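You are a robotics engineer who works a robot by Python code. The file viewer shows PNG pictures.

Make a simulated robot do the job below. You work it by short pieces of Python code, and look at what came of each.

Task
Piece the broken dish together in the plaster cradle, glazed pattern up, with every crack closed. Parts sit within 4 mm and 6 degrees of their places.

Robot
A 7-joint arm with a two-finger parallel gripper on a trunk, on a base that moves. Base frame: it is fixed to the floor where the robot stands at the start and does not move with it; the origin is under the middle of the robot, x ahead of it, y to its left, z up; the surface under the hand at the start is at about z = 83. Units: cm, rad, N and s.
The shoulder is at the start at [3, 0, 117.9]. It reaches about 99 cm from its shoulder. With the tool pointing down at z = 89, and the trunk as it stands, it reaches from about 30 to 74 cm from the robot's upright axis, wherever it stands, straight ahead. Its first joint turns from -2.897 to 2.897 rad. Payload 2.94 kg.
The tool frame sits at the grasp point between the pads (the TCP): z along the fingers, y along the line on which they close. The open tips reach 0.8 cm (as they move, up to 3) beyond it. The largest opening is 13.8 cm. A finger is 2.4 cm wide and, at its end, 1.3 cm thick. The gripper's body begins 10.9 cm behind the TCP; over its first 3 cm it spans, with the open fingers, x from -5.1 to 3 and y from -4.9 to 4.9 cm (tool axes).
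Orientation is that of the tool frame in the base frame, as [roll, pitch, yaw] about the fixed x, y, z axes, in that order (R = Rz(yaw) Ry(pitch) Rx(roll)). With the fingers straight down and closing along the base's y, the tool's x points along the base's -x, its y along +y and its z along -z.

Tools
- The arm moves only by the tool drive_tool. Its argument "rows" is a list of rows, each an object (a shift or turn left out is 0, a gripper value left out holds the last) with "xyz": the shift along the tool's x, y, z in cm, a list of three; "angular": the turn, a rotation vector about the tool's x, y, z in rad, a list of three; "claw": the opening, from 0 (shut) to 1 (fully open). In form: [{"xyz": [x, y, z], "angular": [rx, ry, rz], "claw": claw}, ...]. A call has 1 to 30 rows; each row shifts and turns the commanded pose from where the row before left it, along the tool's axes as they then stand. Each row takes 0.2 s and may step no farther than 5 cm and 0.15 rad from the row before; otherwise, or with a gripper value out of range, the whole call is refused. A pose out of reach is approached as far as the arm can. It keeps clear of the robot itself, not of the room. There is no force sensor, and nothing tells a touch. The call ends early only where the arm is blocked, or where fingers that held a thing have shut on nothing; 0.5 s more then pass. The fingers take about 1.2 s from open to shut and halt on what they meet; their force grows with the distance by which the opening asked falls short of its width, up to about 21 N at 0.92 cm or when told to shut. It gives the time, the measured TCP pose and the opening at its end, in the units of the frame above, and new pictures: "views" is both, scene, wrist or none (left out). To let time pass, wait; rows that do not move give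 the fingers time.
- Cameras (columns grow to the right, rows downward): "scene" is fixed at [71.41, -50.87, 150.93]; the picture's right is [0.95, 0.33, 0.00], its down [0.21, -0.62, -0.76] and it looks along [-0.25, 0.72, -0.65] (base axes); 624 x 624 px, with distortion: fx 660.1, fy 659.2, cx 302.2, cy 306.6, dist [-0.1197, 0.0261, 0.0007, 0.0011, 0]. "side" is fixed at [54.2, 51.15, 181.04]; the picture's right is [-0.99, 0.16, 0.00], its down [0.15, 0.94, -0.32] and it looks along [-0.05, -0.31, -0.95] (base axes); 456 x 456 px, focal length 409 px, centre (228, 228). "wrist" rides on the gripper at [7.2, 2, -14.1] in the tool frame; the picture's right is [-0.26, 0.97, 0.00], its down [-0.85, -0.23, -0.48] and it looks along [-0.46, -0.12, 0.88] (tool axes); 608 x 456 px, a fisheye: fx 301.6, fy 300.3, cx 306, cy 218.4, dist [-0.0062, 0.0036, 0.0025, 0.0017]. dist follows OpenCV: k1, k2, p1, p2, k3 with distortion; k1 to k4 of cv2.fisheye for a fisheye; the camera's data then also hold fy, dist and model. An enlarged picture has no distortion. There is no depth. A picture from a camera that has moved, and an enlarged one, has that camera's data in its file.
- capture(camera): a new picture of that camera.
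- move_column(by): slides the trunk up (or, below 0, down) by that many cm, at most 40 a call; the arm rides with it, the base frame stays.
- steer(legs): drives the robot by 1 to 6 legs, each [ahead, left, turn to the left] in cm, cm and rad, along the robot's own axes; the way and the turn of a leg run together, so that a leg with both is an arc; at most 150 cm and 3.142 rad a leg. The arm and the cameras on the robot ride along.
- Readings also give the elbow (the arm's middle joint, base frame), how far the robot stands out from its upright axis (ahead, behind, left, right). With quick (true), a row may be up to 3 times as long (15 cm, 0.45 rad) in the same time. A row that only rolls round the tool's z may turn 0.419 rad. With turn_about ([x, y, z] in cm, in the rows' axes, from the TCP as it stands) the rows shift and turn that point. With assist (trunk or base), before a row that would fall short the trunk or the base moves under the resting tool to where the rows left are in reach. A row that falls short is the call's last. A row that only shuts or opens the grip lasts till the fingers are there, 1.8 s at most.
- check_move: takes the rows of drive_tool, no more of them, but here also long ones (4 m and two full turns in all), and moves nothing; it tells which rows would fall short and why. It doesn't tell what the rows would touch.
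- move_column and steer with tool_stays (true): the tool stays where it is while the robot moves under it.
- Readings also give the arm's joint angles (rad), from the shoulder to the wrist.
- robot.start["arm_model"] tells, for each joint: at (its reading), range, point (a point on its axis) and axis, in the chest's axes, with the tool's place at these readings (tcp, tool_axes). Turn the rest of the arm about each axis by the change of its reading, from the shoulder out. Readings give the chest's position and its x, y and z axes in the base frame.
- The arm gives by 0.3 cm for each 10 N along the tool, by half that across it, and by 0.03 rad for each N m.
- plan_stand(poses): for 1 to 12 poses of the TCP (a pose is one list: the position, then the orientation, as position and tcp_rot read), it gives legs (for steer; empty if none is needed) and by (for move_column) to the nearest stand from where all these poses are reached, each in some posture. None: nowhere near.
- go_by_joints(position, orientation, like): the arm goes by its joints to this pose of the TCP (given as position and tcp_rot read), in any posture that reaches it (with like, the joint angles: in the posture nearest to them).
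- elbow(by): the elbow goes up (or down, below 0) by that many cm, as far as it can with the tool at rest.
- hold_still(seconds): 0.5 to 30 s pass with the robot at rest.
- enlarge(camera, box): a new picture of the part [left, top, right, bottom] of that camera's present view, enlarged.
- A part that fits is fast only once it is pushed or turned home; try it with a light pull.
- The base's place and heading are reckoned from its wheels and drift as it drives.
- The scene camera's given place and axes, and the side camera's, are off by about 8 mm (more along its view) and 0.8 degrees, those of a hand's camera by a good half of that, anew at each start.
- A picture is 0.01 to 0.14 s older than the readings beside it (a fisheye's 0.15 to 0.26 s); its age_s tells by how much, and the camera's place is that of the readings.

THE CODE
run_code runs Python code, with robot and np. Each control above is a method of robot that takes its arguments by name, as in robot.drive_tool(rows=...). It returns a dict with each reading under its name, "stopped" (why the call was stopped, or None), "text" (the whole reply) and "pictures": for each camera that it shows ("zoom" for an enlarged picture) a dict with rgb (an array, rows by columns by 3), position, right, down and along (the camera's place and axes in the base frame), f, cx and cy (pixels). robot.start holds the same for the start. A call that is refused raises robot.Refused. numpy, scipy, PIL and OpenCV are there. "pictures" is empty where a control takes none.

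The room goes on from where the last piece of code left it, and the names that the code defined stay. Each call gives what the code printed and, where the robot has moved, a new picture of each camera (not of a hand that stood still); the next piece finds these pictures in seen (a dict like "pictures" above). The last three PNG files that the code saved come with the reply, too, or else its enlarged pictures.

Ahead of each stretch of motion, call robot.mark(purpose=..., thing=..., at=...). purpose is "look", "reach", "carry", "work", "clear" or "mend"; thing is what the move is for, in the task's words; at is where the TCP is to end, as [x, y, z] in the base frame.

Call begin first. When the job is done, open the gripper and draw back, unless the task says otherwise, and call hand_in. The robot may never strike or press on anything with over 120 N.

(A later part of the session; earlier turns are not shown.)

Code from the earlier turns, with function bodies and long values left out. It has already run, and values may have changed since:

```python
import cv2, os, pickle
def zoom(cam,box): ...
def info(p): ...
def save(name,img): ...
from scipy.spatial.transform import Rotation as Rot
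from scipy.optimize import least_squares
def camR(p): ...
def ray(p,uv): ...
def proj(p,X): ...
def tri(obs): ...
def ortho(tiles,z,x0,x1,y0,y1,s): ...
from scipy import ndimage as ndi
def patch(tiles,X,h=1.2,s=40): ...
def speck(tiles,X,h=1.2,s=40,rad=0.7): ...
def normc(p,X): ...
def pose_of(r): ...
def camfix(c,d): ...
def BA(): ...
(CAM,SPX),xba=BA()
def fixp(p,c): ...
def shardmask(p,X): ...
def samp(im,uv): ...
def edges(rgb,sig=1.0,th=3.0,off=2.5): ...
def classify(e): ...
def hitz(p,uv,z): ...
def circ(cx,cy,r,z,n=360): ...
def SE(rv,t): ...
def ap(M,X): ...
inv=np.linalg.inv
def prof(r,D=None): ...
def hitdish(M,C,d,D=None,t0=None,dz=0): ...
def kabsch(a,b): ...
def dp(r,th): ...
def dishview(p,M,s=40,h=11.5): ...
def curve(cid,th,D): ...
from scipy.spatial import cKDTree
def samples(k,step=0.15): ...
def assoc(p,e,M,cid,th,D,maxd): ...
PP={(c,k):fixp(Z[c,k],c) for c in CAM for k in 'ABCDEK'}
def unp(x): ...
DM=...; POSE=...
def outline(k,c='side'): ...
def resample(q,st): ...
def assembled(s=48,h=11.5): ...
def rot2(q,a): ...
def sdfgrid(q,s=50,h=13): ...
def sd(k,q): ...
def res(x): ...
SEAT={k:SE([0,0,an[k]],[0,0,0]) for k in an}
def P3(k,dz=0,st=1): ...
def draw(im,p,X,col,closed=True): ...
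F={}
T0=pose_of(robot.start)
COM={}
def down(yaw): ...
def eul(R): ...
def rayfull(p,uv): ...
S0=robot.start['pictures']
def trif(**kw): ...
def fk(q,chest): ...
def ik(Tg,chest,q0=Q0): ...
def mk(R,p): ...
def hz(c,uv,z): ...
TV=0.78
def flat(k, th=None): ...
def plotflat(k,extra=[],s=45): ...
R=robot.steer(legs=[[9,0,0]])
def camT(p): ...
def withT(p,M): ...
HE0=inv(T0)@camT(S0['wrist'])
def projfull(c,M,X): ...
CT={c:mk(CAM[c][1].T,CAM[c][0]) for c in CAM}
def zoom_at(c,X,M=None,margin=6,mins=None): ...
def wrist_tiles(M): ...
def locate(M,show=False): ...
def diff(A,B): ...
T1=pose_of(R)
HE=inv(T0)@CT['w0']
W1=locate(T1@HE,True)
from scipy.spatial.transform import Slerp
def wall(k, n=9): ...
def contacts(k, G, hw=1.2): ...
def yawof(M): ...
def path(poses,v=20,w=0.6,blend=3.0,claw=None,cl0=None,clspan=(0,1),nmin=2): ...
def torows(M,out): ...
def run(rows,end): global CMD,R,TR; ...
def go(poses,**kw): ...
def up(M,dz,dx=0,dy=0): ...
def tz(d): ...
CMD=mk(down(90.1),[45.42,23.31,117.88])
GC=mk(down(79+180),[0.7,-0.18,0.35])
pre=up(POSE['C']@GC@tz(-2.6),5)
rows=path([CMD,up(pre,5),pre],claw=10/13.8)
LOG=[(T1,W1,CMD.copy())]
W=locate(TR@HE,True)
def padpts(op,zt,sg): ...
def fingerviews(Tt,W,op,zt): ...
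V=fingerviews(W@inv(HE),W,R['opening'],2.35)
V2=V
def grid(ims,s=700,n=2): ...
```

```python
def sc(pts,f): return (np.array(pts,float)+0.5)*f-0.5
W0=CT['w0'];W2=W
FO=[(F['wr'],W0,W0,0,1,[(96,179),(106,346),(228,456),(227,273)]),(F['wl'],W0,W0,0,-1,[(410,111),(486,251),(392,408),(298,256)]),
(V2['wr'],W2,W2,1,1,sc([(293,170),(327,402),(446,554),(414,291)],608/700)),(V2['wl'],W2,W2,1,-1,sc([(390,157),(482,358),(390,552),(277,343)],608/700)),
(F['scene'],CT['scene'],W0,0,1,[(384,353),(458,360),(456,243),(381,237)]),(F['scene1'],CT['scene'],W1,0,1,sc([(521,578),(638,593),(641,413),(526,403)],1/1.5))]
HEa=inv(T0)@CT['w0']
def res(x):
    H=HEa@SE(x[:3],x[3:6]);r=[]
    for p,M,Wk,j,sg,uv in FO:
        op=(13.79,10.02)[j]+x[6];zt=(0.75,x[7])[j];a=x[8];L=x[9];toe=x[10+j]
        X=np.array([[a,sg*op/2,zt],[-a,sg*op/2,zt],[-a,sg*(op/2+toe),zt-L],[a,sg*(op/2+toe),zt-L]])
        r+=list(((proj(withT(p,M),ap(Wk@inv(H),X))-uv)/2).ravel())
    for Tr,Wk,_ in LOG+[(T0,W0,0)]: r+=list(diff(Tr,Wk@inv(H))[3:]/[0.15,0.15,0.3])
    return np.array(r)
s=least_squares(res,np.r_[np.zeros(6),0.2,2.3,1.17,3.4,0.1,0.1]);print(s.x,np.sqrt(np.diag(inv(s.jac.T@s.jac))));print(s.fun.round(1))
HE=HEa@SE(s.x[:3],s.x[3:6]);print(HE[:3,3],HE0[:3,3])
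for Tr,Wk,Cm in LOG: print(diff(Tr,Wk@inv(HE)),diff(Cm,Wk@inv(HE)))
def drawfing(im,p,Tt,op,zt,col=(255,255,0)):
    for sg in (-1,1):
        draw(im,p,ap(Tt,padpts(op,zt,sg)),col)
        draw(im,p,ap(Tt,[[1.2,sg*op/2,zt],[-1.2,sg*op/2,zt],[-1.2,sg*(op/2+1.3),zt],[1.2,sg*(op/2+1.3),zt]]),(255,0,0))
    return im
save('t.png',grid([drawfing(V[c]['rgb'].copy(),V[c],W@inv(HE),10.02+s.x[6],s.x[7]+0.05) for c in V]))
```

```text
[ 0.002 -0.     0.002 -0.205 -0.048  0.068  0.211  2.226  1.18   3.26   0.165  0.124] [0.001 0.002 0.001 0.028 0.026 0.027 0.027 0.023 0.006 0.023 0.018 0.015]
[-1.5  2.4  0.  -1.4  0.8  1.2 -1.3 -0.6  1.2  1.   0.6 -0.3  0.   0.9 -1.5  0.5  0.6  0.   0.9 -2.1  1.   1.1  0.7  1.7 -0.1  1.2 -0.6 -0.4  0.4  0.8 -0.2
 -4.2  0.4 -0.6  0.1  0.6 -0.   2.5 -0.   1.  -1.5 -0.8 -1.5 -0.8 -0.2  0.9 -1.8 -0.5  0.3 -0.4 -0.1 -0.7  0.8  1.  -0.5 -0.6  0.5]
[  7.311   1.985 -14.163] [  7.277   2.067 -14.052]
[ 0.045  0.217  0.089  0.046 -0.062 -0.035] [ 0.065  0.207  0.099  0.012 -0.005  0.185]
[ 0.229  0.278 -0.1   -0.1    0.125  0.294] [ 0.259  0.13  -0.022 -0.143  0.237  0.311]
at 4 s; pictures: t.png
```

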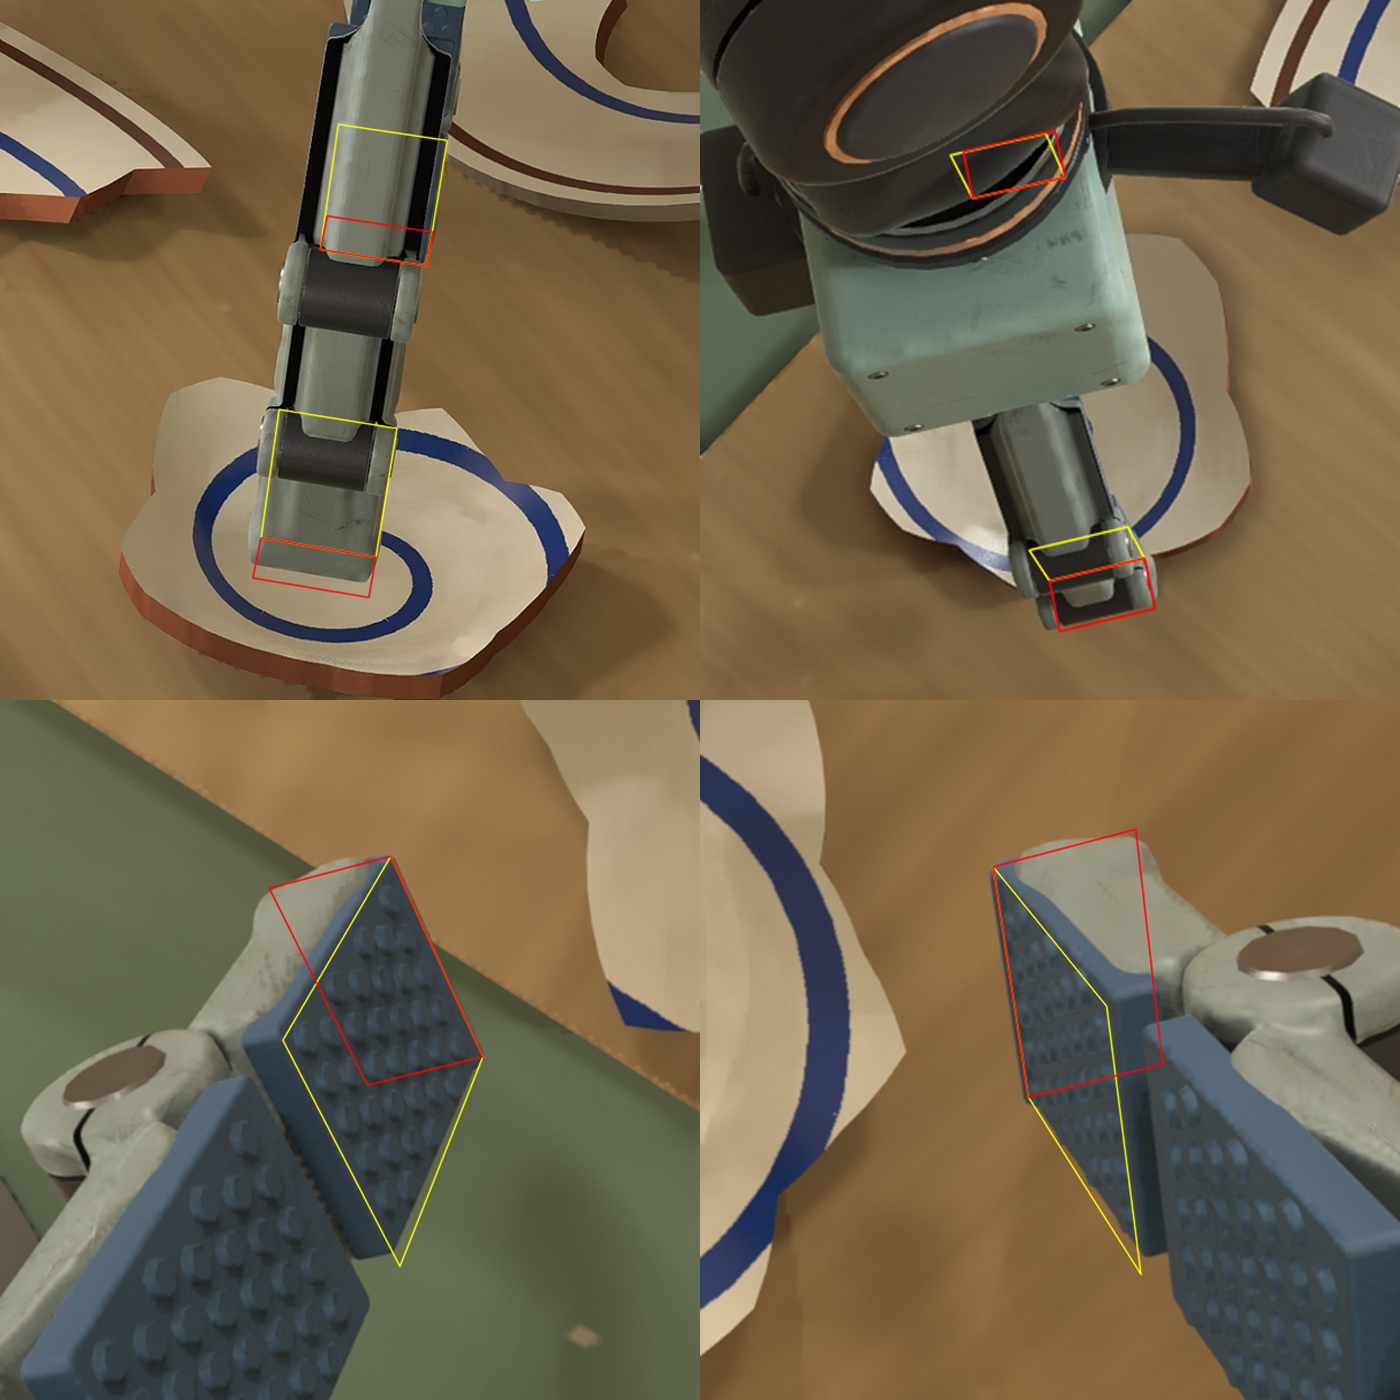

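```python
def ztip(op): return 3.0-(6.55-np.sqrt(6.55**2-(op/2-2.0)**2))
def setoff():
    global OFF,TT
    TT=W@inv(HE);OFF=diff(CMD,TT);print('true-cmd',OFF)
def tocmd(M): return mk(Rot.from_rotvec(-np.radians(OFF[3:])).as_matrix()@M[:3,:3],M[:3,3]-OFF[:3])
def totrue(M): return mk(Rot.from_rotvec(np.radians(OFF[3:])).as_matrix()@M[:3,:3],M[:3,3]+OFF[:3])
def update(show=False):
    global W
    W=locate(totrue(CMD)@HE,show);LOG.append((TR,W,CMD.copy()));setoff()
def shardviews(k,M,cams=('scene','side','wrist')):
    return {c:zoom_at(c,ap(M,P3(k,0,10)),W if c=='wrist' else None,margin=10 if c=='wrist' else 5) for c in cams}
def fitshard(k,M,V,ds=(0.6,0.3,0.15,0.08),quiet=False):
    E={c:classify(edges(p['rgb'],th=2.0,off=3)) for c,p in V.items()}
    for maxd in ds:
        A={c:assoc(V[c],E[c],M,*samples(k,0.1),DM,maxd) for c in V}
        def res(x):
            N=M@SE(x[:3],x[3:]);return np.concatenate([((proj(V[c],ap(N,curve(a[0],a[1],DM)))-a[2])*a[3]).sum(1) for c,a in A.items() if len(a[0])]+[x*0.01])
        s=least_squares(res,np.zeros(6),loss='soft_l1',f_scale=0.015);M=M@SE(s.x[:3],s.x[3:])
    if not quiet: print(k,{c:len(a[0]) for c,a in A.items()},'of',len(samples(k,0.1)[0]),'rms %.4f'%np.sqrt(np.mean(s.fun**2)))
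    return M
def classify(e):
    d=e['dark'];b=e['br']+1e-6
    white=(b[:,2]/b[:,0]>0.56)&(b[:,1]/b[:,0]>0.79)&(b[:,1]<b[:,0]*1.0)&(b[:,0]>45)
    cl=np.zeros(len(d),int);cl[white]=3
    cl[white&(d[:,2]>d[:,0]*1.05)&(d[:,2]>d[:,1]*1.05)]=1
    cl[white&(d[:,1]<d[:,0]*0.8)&(d[:,0]<b[:,0]*0.66)&(d[:,2]<d[:,1])]=2
    e['cl']=cl;return e
def overlay(V,PS,fing=True,name='t.png',s=640):
    ims=[]
    for c,p in V.items():
        im=p['rgb'].copy()
        for k,M in PS.items(): draw(im,p,ap(M,P3(k,0,2)),(0,255,0))
        if fing: drawfing(im,p,TT,R['opening']+0.2,ztip(R['opening']))
        ims.append(im)
    save(name,grid(ims,s,len(ims)))
setoff()
V=shardviews('C',POSE['C']);M=fitshard('C',POSE['C'],V);print(diff(POSE['C'],M))
GC=mk(down(79+180),[0.7,-0.18,0.40]);g=POSE['C']@GC@tz(-ztip(8.6));g[:3,:3]=down(yawof(g))
rows=path([CMD,tocmd(g)],v=8)+[{'claw':7.6/13.8},{}]
run(rows,tocmd(g));update()
V=shardviews('C',POSE['C']);M=fitshard('C',POSE['C'],V);print(diff(POSE['C'],M));HOLD=inv(TT)@M;overlay(V,{'C':M})
```

```text
true-cmd [ 0.259  0.13  -0.022 -0.143  0.237  0.311]
C {'scene': 227, 'side': 88, 'wrist': 338} of 380 rms 0.0148
[-0.006 -0.005  0.01  -0.116 -0.059 -0.1  ]
t 6.1 rows 7 stopped None opening 8.64 q [-0.45, 0.867, -0.012, 1.531, 0.01, 0.738, 0.367] chest [9.22, -0.04, 117.92]
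read-cmd [ 0.03   0.143  0.064 -0.145 -0.05  -0.075]
specks [ 4  5  6  7  8  9 10 14 21] of 10 rms 0.0050
true-cmd [ 0.235  0.206  0.032 -0.096 -0.101  0.132]
C {'scene': 196, 'side': 66, 'wrist': 336} of 380 rms 0.0152
[-0.024  0.077  0.014 -0.094 -0.054 -0.116]
at 6 s; pictures: scene, wrist, side, t.png
```

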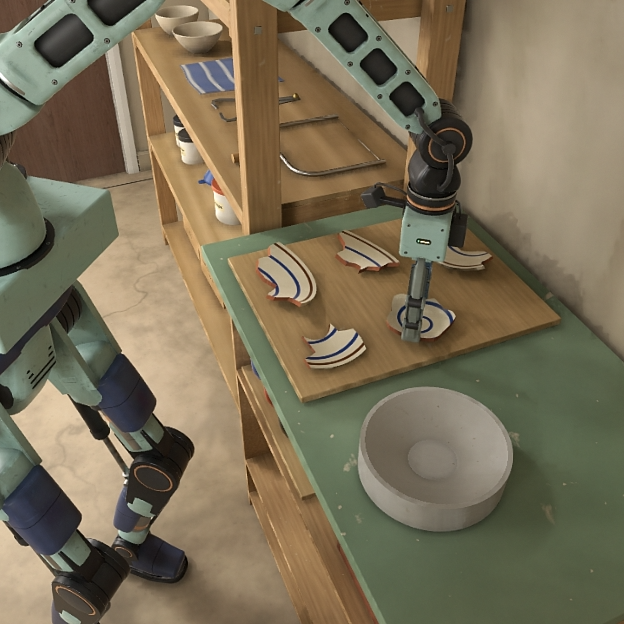

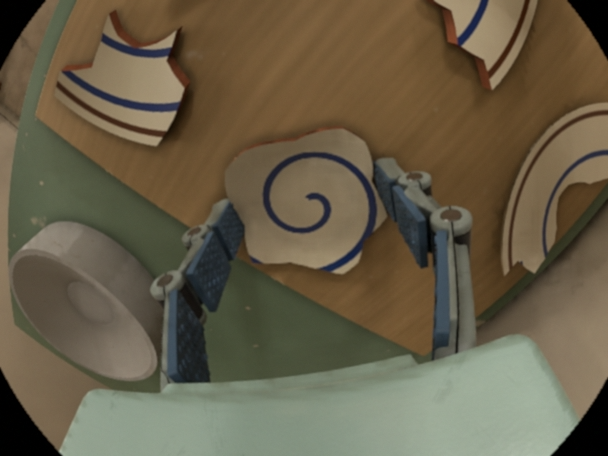

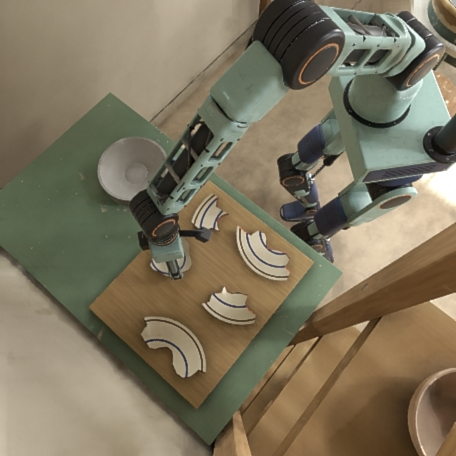

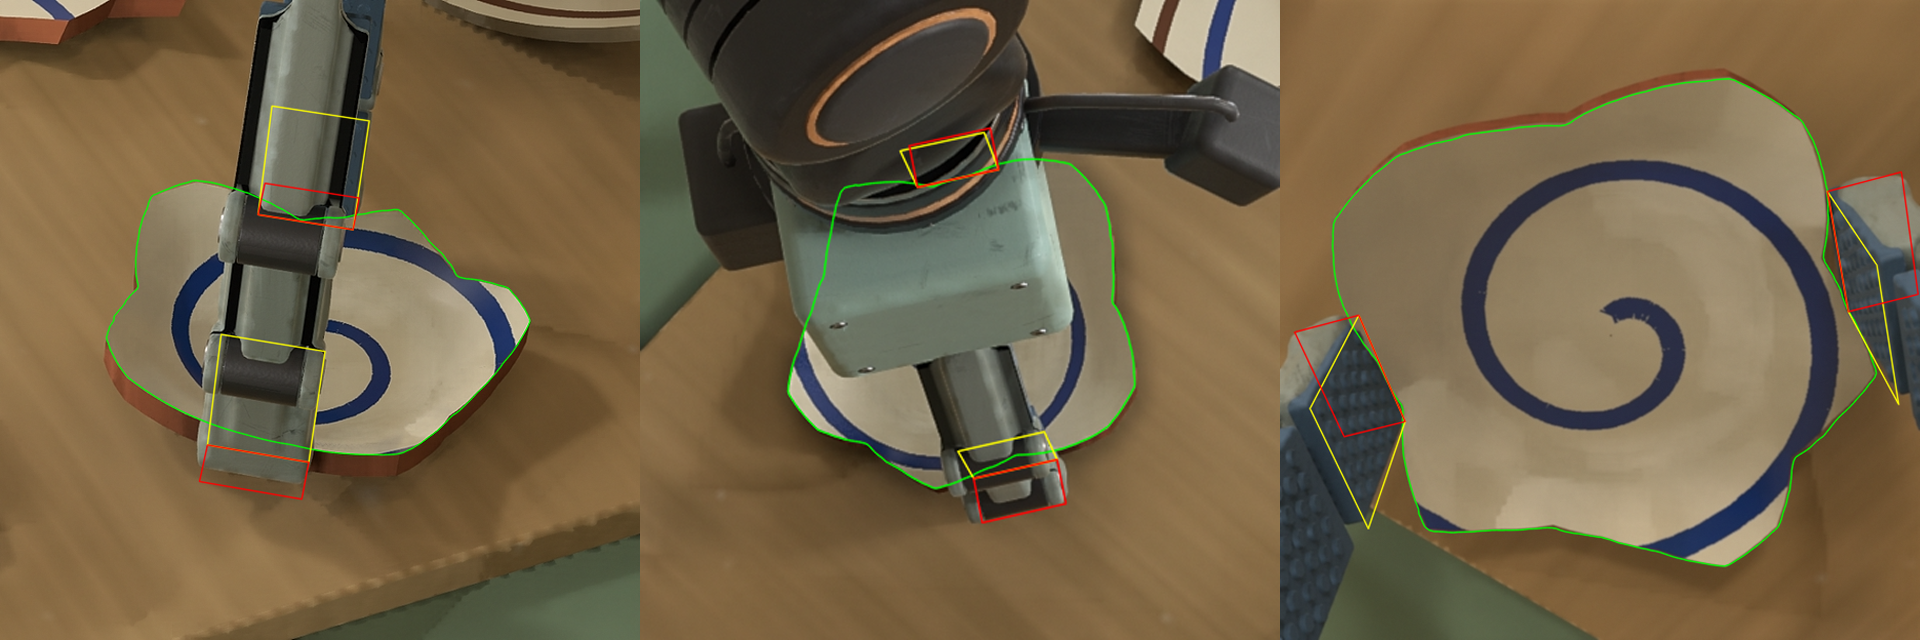

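```python
def fitcradle(V,x0):
    x=np.array(x0,float);E={c:edges(p['rgb'],th=1.2) for c,p in V.items()}
    def pts(x): return np.vstack([circ(x[0],x[1],x[3],x[2],181)[:-1],circ(x[0],x[1],x[4],x[2],181)[:-1]])
    for md in (5,3,2):
        A={}
        for c,p in V.items():
            X=pts(x);uv=proj(p,X);t=proj(p,X+0.001*np.c_[-(X[:,1]-x[1]),X[:,0]-x[0],0*X[:,0]])-uv;t/=np.linalg.norm(t,axis=1,keepdims=True);n=np.c_[-t[:,1],t[:,0]]
            d,j=cKDTree(E[c]['uv']).query(uv);k=(d<md)&(np.abs((E[c]['n'][j]*n).sum(1))>0.9);A[c]=(k,E[c]['uv'][j],n)
        s=least_squares(lambda x:np.concatenate([((proj(V[c],pts(x))-a[1])*a[2]).sum(1)[a[0]] for c,a in A.items()]),x,loss='soft_l1',f_scale=0.3);x=s.x
    print(x,len(s.fun),np.sqrt(np.mean(s.fun**2)));return x
KR=fitcradle({c:PP[c,'K'] for c in CAM},[70.19,0.1,87.78,9.04,8.42])
PSI=-105
DISH=SE([0,0,np.radians(PSI)],[KR[0],KR[1],KR[2]-(prof(KR[4])-TV)]);print(DISH[:3,3])
tg=DISH@SEAT['C']@inv(HOLD);print(tg,yawof(tg))
robot.mark(purpose='carry',thing='the centre shard of the dish',at=up(tg,0.5)[:3,3].tolist())
a=CMD.copy();a[2,3]=94;b=tocmd(tg);b[2,3]=94
go([a,b,tocmd(up(tg,1.6))],v=15,w=0.55,blend=2.5);update()
M=TT@HOLD;V=shardviews('C',M);M2=fitshard('C',M,V);print('slip',diff(M,M2));HOLD=inv(TT)@M2;print('to seat',diff(DISH@SEAT['C'],M2));overlay(V,{'C':M2})
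```

```text
[70.2    0.104 87.773  9.034  8.426] 1041 0.2501450106413787
[70.2    0.104 85.259]
[[-0.476 -0.88   0.004 69.828]
 [-0.88   0.476  0.01  -0.512]
 [-0.011  0.001 -1.    88.282]
 [ 0.     0.     0.     1.   ]] 151.58905387730874
t 9.8 rows 16 stopped None opening 8.64 q [0.155, 0.876, 0.211, 1.461, -0.211, 0.822, -0.944] chest [9.22, -0.03, 117.92]
read-cmd [-0.013 -0.012  0.109 -0.194 -0.089 -0.002]
specks [ 5  6  7  8  9 10 13 14 15 20 21 22 23] of 18 rms 0.0045
true-cmd [ 0.291  0.167 -0.025 -0.298 -0.012  0.052]
C {'scene': 338, 'side': 297, 'wrist': 337} of 380 rms 0.0188
slip [ 0.003 -0.008  0.027  0.091  0.07  -0.224]
to seat [ 0.056 -0.058  1.567 -0.11   0.16  -0.304]
at 10 s; pictures: scene, wrist, side, t.png
```

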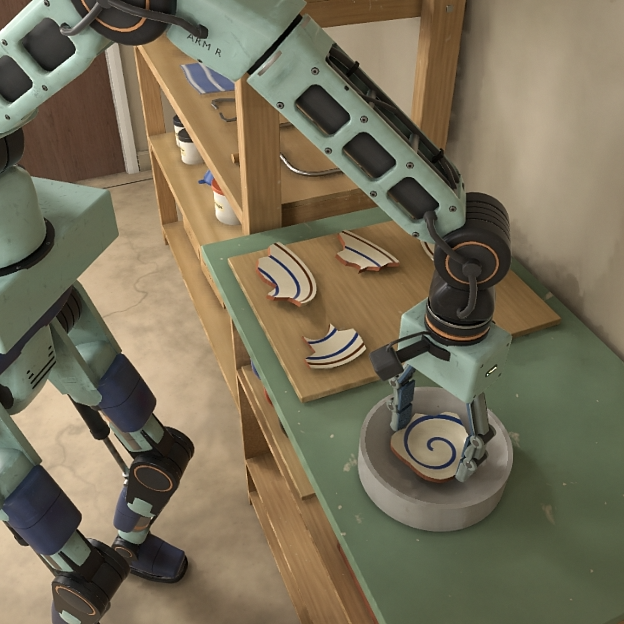

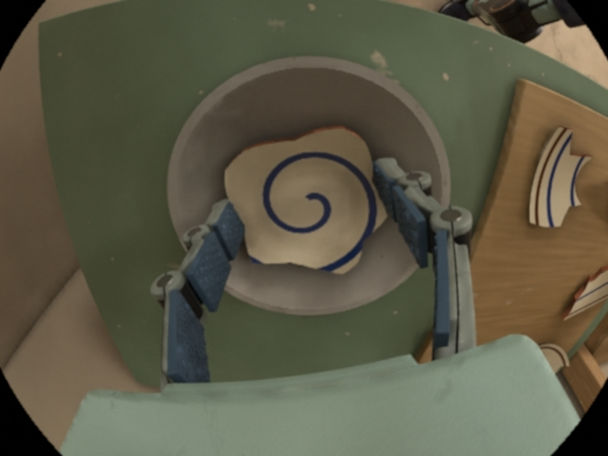

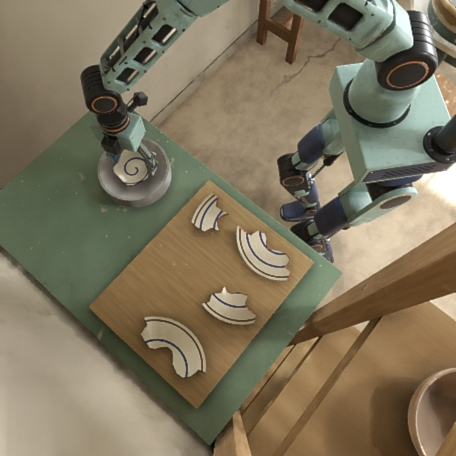

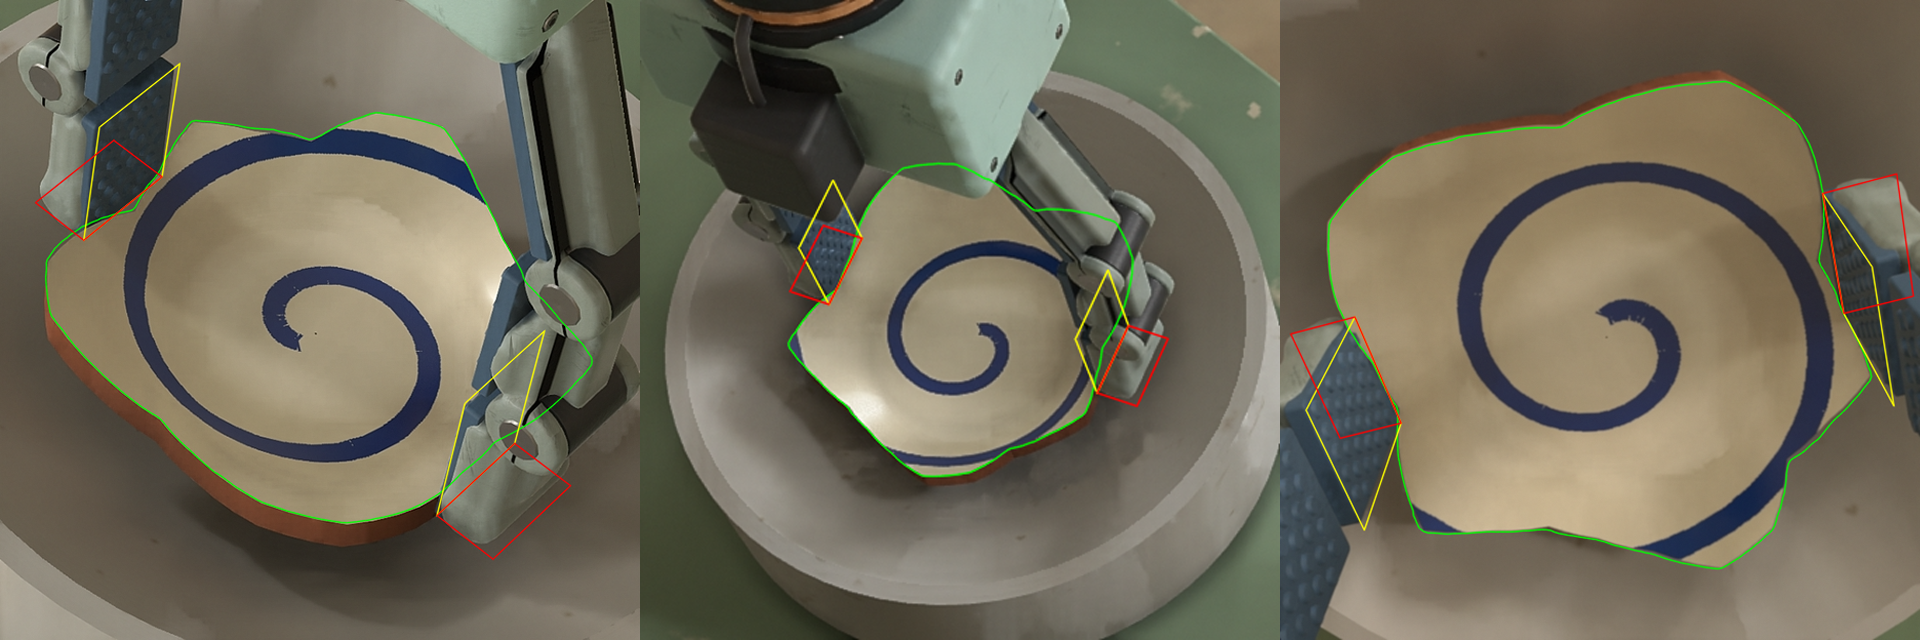

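```python
def cradle_z(X):
    r=np.hypot(X[:,0]-KR[0],X[:,1]-KR[1]);return np.where(r>KR[3],82.92,np.minimum(KR[2],DISH[2,3]+prof(r)-TV))
def fingerpts(op,sg):
    x,y,z=np.meshgrid(np.linspace(-1.2,1.2,25),np.linspace(0.05,1.35,14),[0,-0.3,-0.6,-1]);return np.c_[x.ravel(),sg*(op/2+y.ravel()),z.ravel()+ztip(op)]
def fclear(Tt,op,PS={}):
    out={}
    for sg in (-1,1):
        X=ap(Tt,fingerpts(op,sg));o={'K':round(float((X[:,2]-cradle_z(X)).min()),2)}
        for k,M in PS.items():
            Y=ap(inv(M),X);m=sd(k,Y)<0
            if m.any(): o[k]=round(float((Y[m,2]-prof(np.hypot(Y[m,0],Y[m,1]))).min()),2)
        out[sg]=o
    return out
tg=DISH@SEAT['C']@inv(HOLD);print(fclear(up(tg,0.55),8.64),fclear(up(tg,0.55),9.15))
for k,yaws,xs,y,z in (('A',(80,83,86),(1.2,1.5,1.8),-0.55,0.35),('D',(-90,-93,-96,-99),(-0.5,-0.2,0.1),0.65,0.9)):
    for yaw in yaws:
        for x in xs:
            G=flat(k)@mk(down(yaw),[x,y,z]);c=contacts(k,G);op=c[1,0]-c[0,0]
            print(k,yaw,x,c.tolist(),'com',ap(inv(G),COM[k]).round(2),fclear(DISH@SEAT[k]@G@tz(-ztip(op)),op))
```

```text
{-1: {'K': -0.05}, 1: {'K': -0.11}} {-1: {'K': -0.1}, 1: {'K': -0.16}}
A 80 1.2 [[-4.69, -1.03, -0.15, -0.81, -0.44], [4.71, 0.11, 1.18, -0.89, -0.51]] com [ 0.56  0.34 -0.16] {-1: {'K': -0.79}, 1: {'K': 0.44}}
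A 80 1.5 [[-4.74, -0.73, 0.14, -0.81, -0.44], [4.66, 0.41, 1.17, -0.86, -0.51]] com [ 0.86  0.29 -0.16] {-1: {'K': -0.6}, 1: {'K': 1.19}}
A 80 1.8 [[-4.79, -0.44, 0.44, -0.81, -0.44], [4.6, 0.65, 1.16, -0.84, -0.56]] com [ 1.15  0.24 -0.16] {-1: {'K': -0.41}, 1: {'K': 5.34}}
A 83 1.2 [[-4.7, -1.18, 0.09, -0.97, -0.43], [4.74, 0.17, 1.19, -0.9, -0.35]] com [ 0.54  0.37 -0.16] {-1: {'K': -0.6}, 1: {'K': 0.05}}
A 83 1.5 [[-4.74, -1.2, 0.39, -0.97, -0.41], [4.71, 0.47, 1.18, -0.88, -0.35]] com [ 0.84  0.33 -0.16] {-1: {'K': -0.43}, 1: {'K': 0.72}}
A 83 1.8 [[-4.78, -1.11, 0.69, -0.97, -0.4], [4.67, 0.76, 1.17, -0.86, -0.51]] com [ 1.14  0.3  -0.16] {-1: {'K': -0.25}, 1: {'K': 1.22}}
A 86 1.2 [[-4.76, -1.2, -0.31, -1.02, -0.42], [4.77, 0.07, 1.2, -0.92, -0.19]] com [ 0.52  0.4  -0.16] {-1: {'K': -0.44}, 1: {'K': -0.08}}
A 86 1.5 [[-4.78, -1.2, -0.01, -1.1, -0.4], [4.75, 0.37, 1.19, -0.9, -0.19]] com [ 0.82  0.38 -0.16] {-1: {'K': -0.27}, 1: {'K': 0.07}}
A 86 1.8 [[-4.8, -1.16, 0.29, -1.1, -0.4], [4.73, 0.67, 1.18, -0.88, -0.27]] com [ 1.12  0.36 -0.16] {-1: {'K': 0.39}, 1: {'K': 0.74}}
D -90 -0.5 [[-5.61, 0.91, 1.19, -0.7, -0.26], [5.59, -0.79, 0.93, -0.68, -0.0]] com [1.   0.57 0.3 ] {-1: {'K': -0.66}, 1: {'K': -0.65}}
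D -90 -0.2 [[-5.65, 0.89, 1.2, -0.76, -0.24], [5.79, 1.18, 1.18, -0.05, -0.05]] com [0.7  0.57 0.3 ] {-1: {'K': -0.5}, 1: {'K': -0.5}}
D -90 0.1 [[-5.69, 0.92, 1.2, -0.66, -0.22], [6.37, 1.19, 1.19, -0.02, -0.02]] com [0.4  0.57 0.3 ] {-1: {'K': -0.09}, 1: {'K': -0.35}}
D -93 -0.5 [[-5.72, 1.0, 1.2, -0.76, -0.24], [5.61, -0.49, 0.62, -0.68, -0.0]] com [1.03 0.52 0.3 ] {-1: {'K': -0.5}, 1: {'K': -0.71}}
D -93 -0.2 [[-5.76, 0.98, 1.2, -0.66, -0.22], [5.62, -0.79, 0.32, -0.68, -0.0]] com [0.73 0.53 0.3 ] {-1: {'K': -0.35}, 1: {'K': -0.67}}
D -93 0.1 [[-5.77, 0.84, 1.2, -0.9, -0.2], [5.74, 1.18, 1.18, -0.05, -0.05]] com [0.43 0.55 0.3 ] {-1: {'K': 0.07}, 1: {'K': -0.54}}
D -96 -0.5 [[-5.84, 1.03, 1.19, -0.66, -0.22], [5.62, -0.25, 0.3, -0.59, -0.0]] com [1.06 0.46 0.3 ] {-1: {'K': -0.34}, 1: {'K': -0.77}}
D -96 -0.2 [[-5.87, 1.05, 1.2, -0.9, -0.2], [5.65, -0.55, 0.0, -0.59, -0.0]] com [0.76 0.49 0.3 ] {-1: {'K': 0.07}, 1: {'K': -0.73}}
D -96 0.1 [[-5.87, 0.9, 1.2, -0.88, -0.18], [5.68, -0.84, -0.29, -0.59, -0.0]] com [0.46 0.53 0.3 ] {-1: {'K': 0.83}, 1: {'K': -0.68}}
D -99 -0.5 [[-5.97, 1.08, 1.19, -0.9, -0.2], [5.62, 0.05, 0.44, -0.43, -0.0]] com [1.08 0.41 0.3 ] {-1: {'K': 0.34}, 1: {'K': -0.82}}
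D -99 -0.2 [[-5.97, 0.94, 1.19, -0.88, -0.19], [5.67, -0.25, 0.15, -0.43, -0.0]] com [0.79 0.45 0.3 ] {-1: {'K': 0.83}, 1: {'K': -0.78}}
D -99 0.1 [[-5.95, 0.79, 1.12, -0.87, -0.44], [5.71, -0.55, -0.15, -0.43, -0.0]] com [0.49 0.5  0.3 ] {-1: {'K': 4.98}, 1: {'K': -0.72}}
at 10 s; pictures: none, as the robot has not moved
```

```python
e=tocmd(up(tg,0.52));go([e],v=4)
robot.mark(purpose='clear',thing='the centre shard of the dish',at=e[:3,3].tolist())
run([{'claw':9.2/13.8}],e);update()
NOW=dict(POSE)
def look(k,M,**kw):
    global V
    V=shardviews(k,M);NOW[k]=fitshard(k,M,V,**kw);return NOW[k]
def seaterr(k,M=None,D=None):
    S=(DISH if D is None else D)@SEAT[k];M=NOW[k] if M is None else M;Fm=S@(flat(k) if k!='C' else np.eye(4));Rf=Fm[:3,:3]
    d=(ap(M,COM[k])-ap(S,COM[k]))@Rf;a=np.degrees(Rot.from_matrix(M[:3,:3]@S[:3,:3].T).as_rotvec())@Rf
    print(k,'com off (out,ccw,up)',d.round(2),'turn',a.round(2),'max point %.2f'%np.linalg.norm(ap(M,P3(k))-ap(S,P3(k)),axis=1).max())
look('C',DISH@SEAT['C']);seaterr('C');overlay(V,{'C':NOW['C']})
```

```text
t 11.0 rows 4 stopped None opening 8.64 q [0.162, 0.897, 0.215, 1.457, -0.211, 0.808, -0.956] chest [9.22, -0.03, 117.92]
read-cmd [ 0.108 -0.063 -0.011  0.162  0.211 -0.014]
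t 11.5 rows 1 stopped None opening 9.2 q [0.162, 0.899, 0.215, 1.457, -0.211, 0.808, -0.956] chest [9.22, -0.03, 117.92]
read-cmd [ 0.128 -0.063 -0.011  0.162  0.211 -0.014]
specks [ 5  6  7  8  9 10 13 14 15 20 21 22 23] of 16 rms 0.0039
true-cmd [ 0.318  0.116 -0.019  0.063  0.245  0.212]
C {'scene': 339, 'side': 311, 'wrist': 337} of 380 rms 0.0176
C com off (out,ccw,up) [-0.    0.01 -0.07] turn [-0.02 -0.18 -0.07] max point 0.09
at 12 s; pictures: scene, wrist, side, t.png
```

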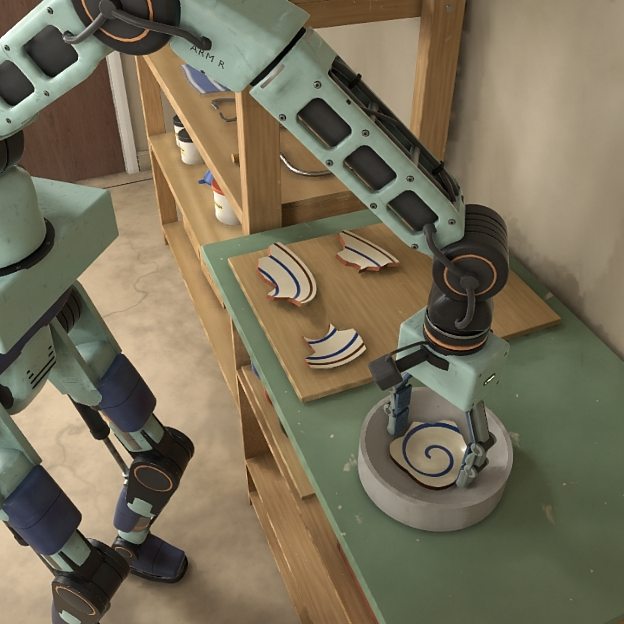

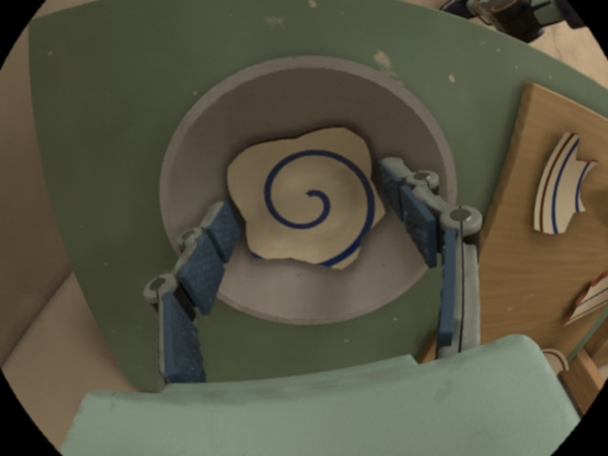

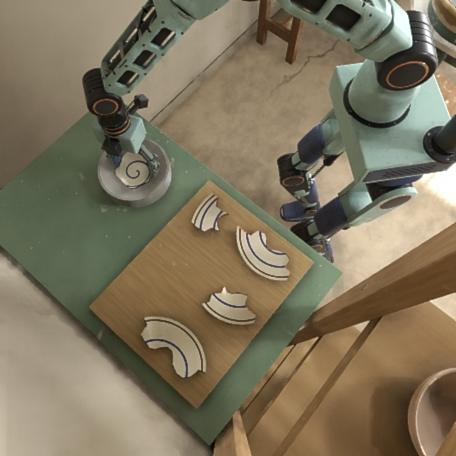

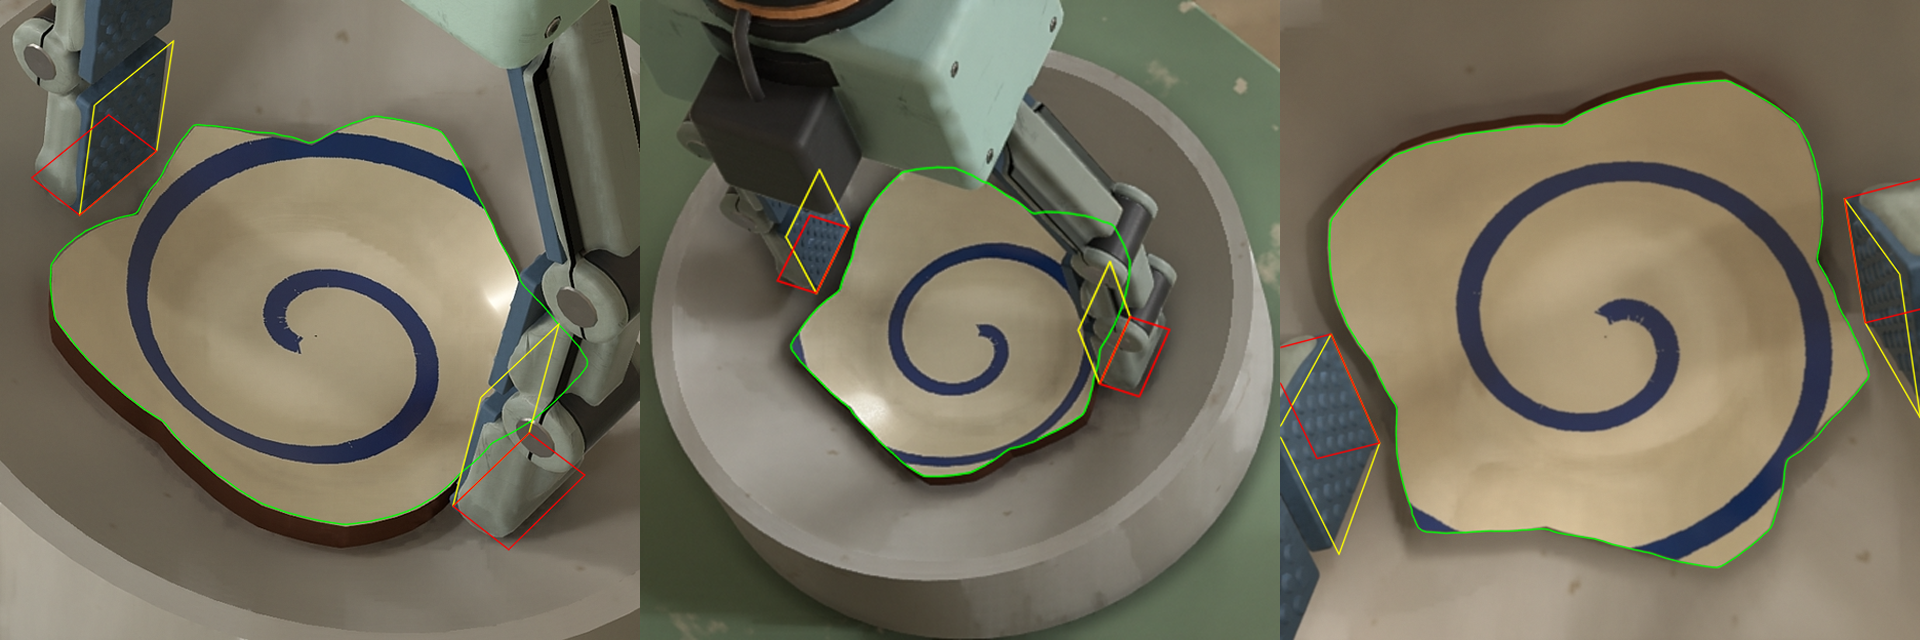

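```python
TV=0.74;DISH[2,3]=KR[2]-(prof(KR[4])-TV)
GA=flat('A')@mk(down(82),[1.55,-0.55,0.68]);print(contacts('A',GA))
g=POSE['A']@GA@tz(-ztip(9.35));print(g,yawof(g))
def between(A,B,f,pos): return mk(Slerp([0,1],Rot.from_matrix([A[:3,:3],B[:3,:3]]))(f).as_matrix(),pos)
robot.mark(purpose='reach',thing='the small rim shard of the dish',at=g[:3,3].tolist())
e=tocmd(up(g,2.2));a=between(CMD,e,0.06,np.r_[CMD[:2,3],94]);b=between(CMD,e,0.94,np.r_[e[:2,3],94])
go([a,b,e],v=15,w=0.68,blend=2.5,claw=10.6/13.8,clspan=(0.3,1));update()
look('A',POSE['A']);print(diff(POSE['A'],NOW['A']));overlay(V,{'A':NOW['A']})
```

```text
[[-4.75 -1.19  0.36 -0.62 -0.08]
 [ 4.68  0.52  1.18 -0.51 -0.09]]
[[-0.697  0.717 -0.012 53.578]
 [ 0.717  0.697 -0.009 13.705]
 [ 0.002 -0.015 -1.    87.185]
 [ 0.     0.     0.     1.   ]] 44.2189107841101
t 15.5 rows 18 stopped None opening 10.61 q [-0.49, 0.621, -0.202, 2.012, 0.209, 0.539, 0.951] chest [9.21, -0.03, 117.92]
read-cmd [ 0.09   0.061  0.106 -0.061 -0.106 -0.048]
specks [ 5  6  7  8 10 11 15 18 19] of 15 rms 0.0029
true-cmd [ 0.316  0.097  0.225 -0.158 -0.12   0.425]
A {'scene': 499, 'side': 386, 'wrist': 498} of 512 rms 0.0091
[-0.004 -0.002 -0.    -0.011 -0.097  0.06 ]
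at 15 s; pictures: scene, wrist, side, t.png
```

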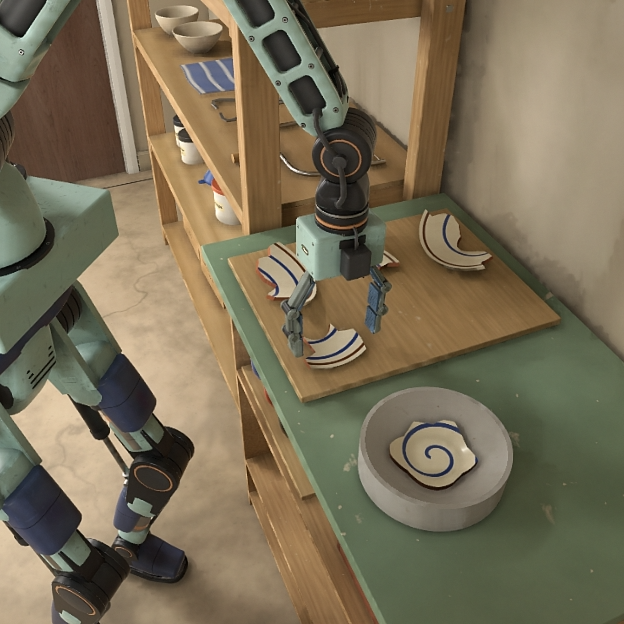

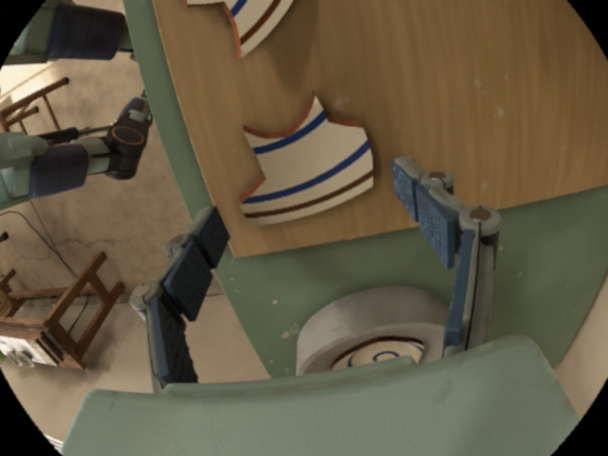

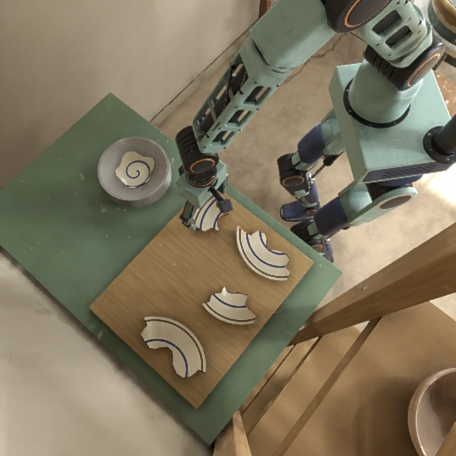

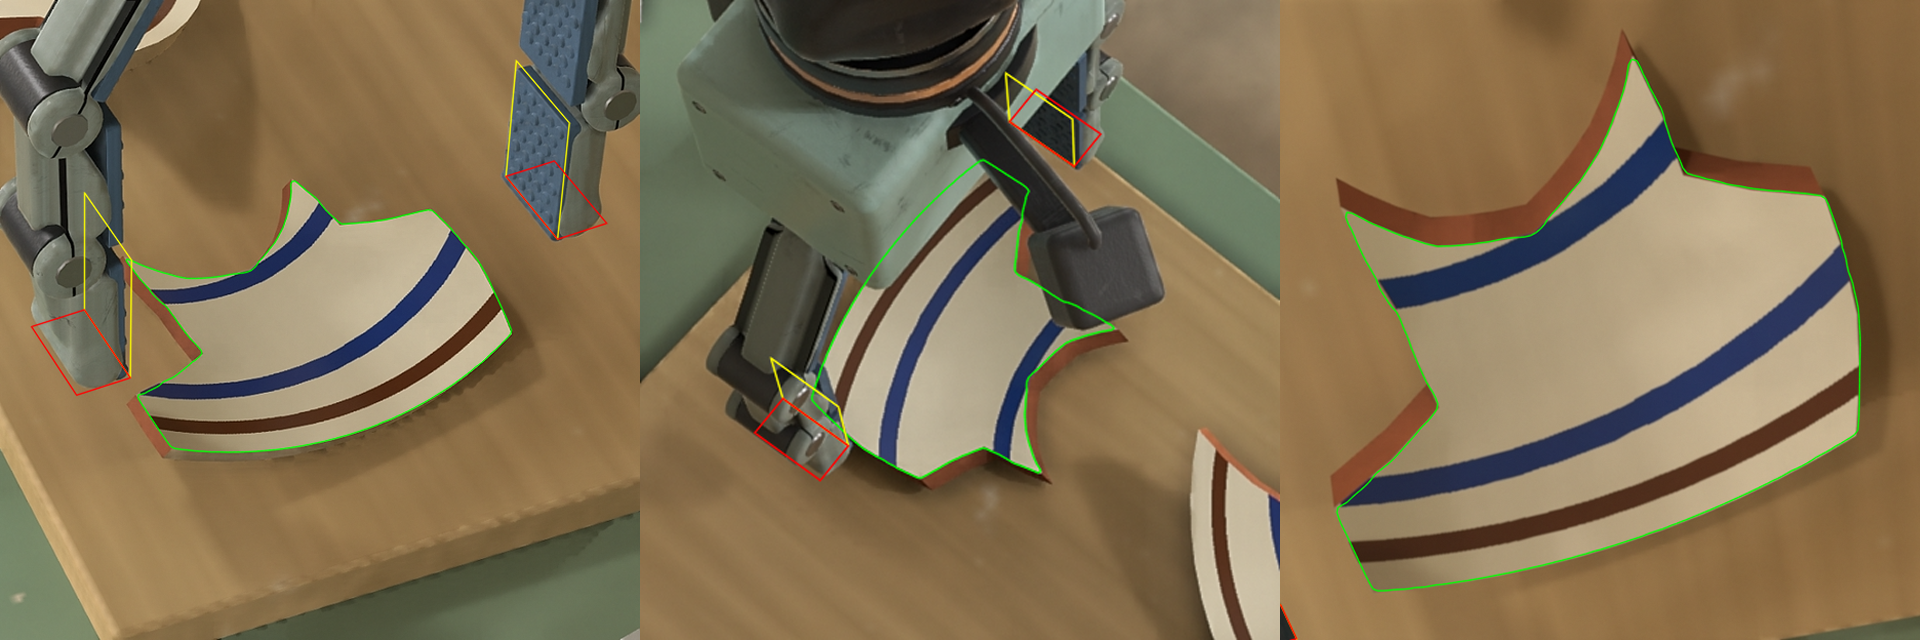

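```python
GA=flat('A')@mk(down(81.5),[1.55,-0.58,0.60]);g=POSE['A']@GA@tz(-ztip(9.35))
run(path([CMD,tocmd(g)],v=6)+[{'claw':8.3/13.8}],tocmd(g));update()
look('A',POSE['A']);print(diff(POSE['A'],NOW['A']));overlay(V,{'A':NOW['A']});HOLD=inv(TT)@NOW['A'];print(contacts('A',inv(HOLD)@tz(ztip(R['opening']))))
tg=DISH@SEAT['A']@inv(HOLD);print(fclear(tg,R['opening']),fclear(tg,R['opening']+0.6))
```

```text
t 17.3 rows 6 stopped None opening 9.33 q [-0.464, 0.681, -0.176, 2.007, 0.236, 0.485, 0.93] chest [9.21, -0.03, 117.92]
read-cmd [ 0.157  0.127  0.19   0.053 -0.15   0.321]
specks [ 5  6  7  8 10 15 18 19] of 14 rms 0.0012
true-cmd [ 0.255  0.094 -0.028  0.091 -0.203  0.325]
A {'scene': 497, 'side': 245, 'wrist': 498} of 512 rms 0.0076
[-0.004  0.002 -0.004  0.026 -0.146 -0.05 ]
[[-4.69 -1.16  0.27 -0.9  -0.45]
 [ 4.73  0.48  1.19 -0.84 -0.43]]
{-1: {'K': -0.53}, 1: {'K': 0.78}} {-1: {'K': -0.41}, 1: {'K': 1.27}}
at 17 s; pictures: scene, wrist, side, t.png
```

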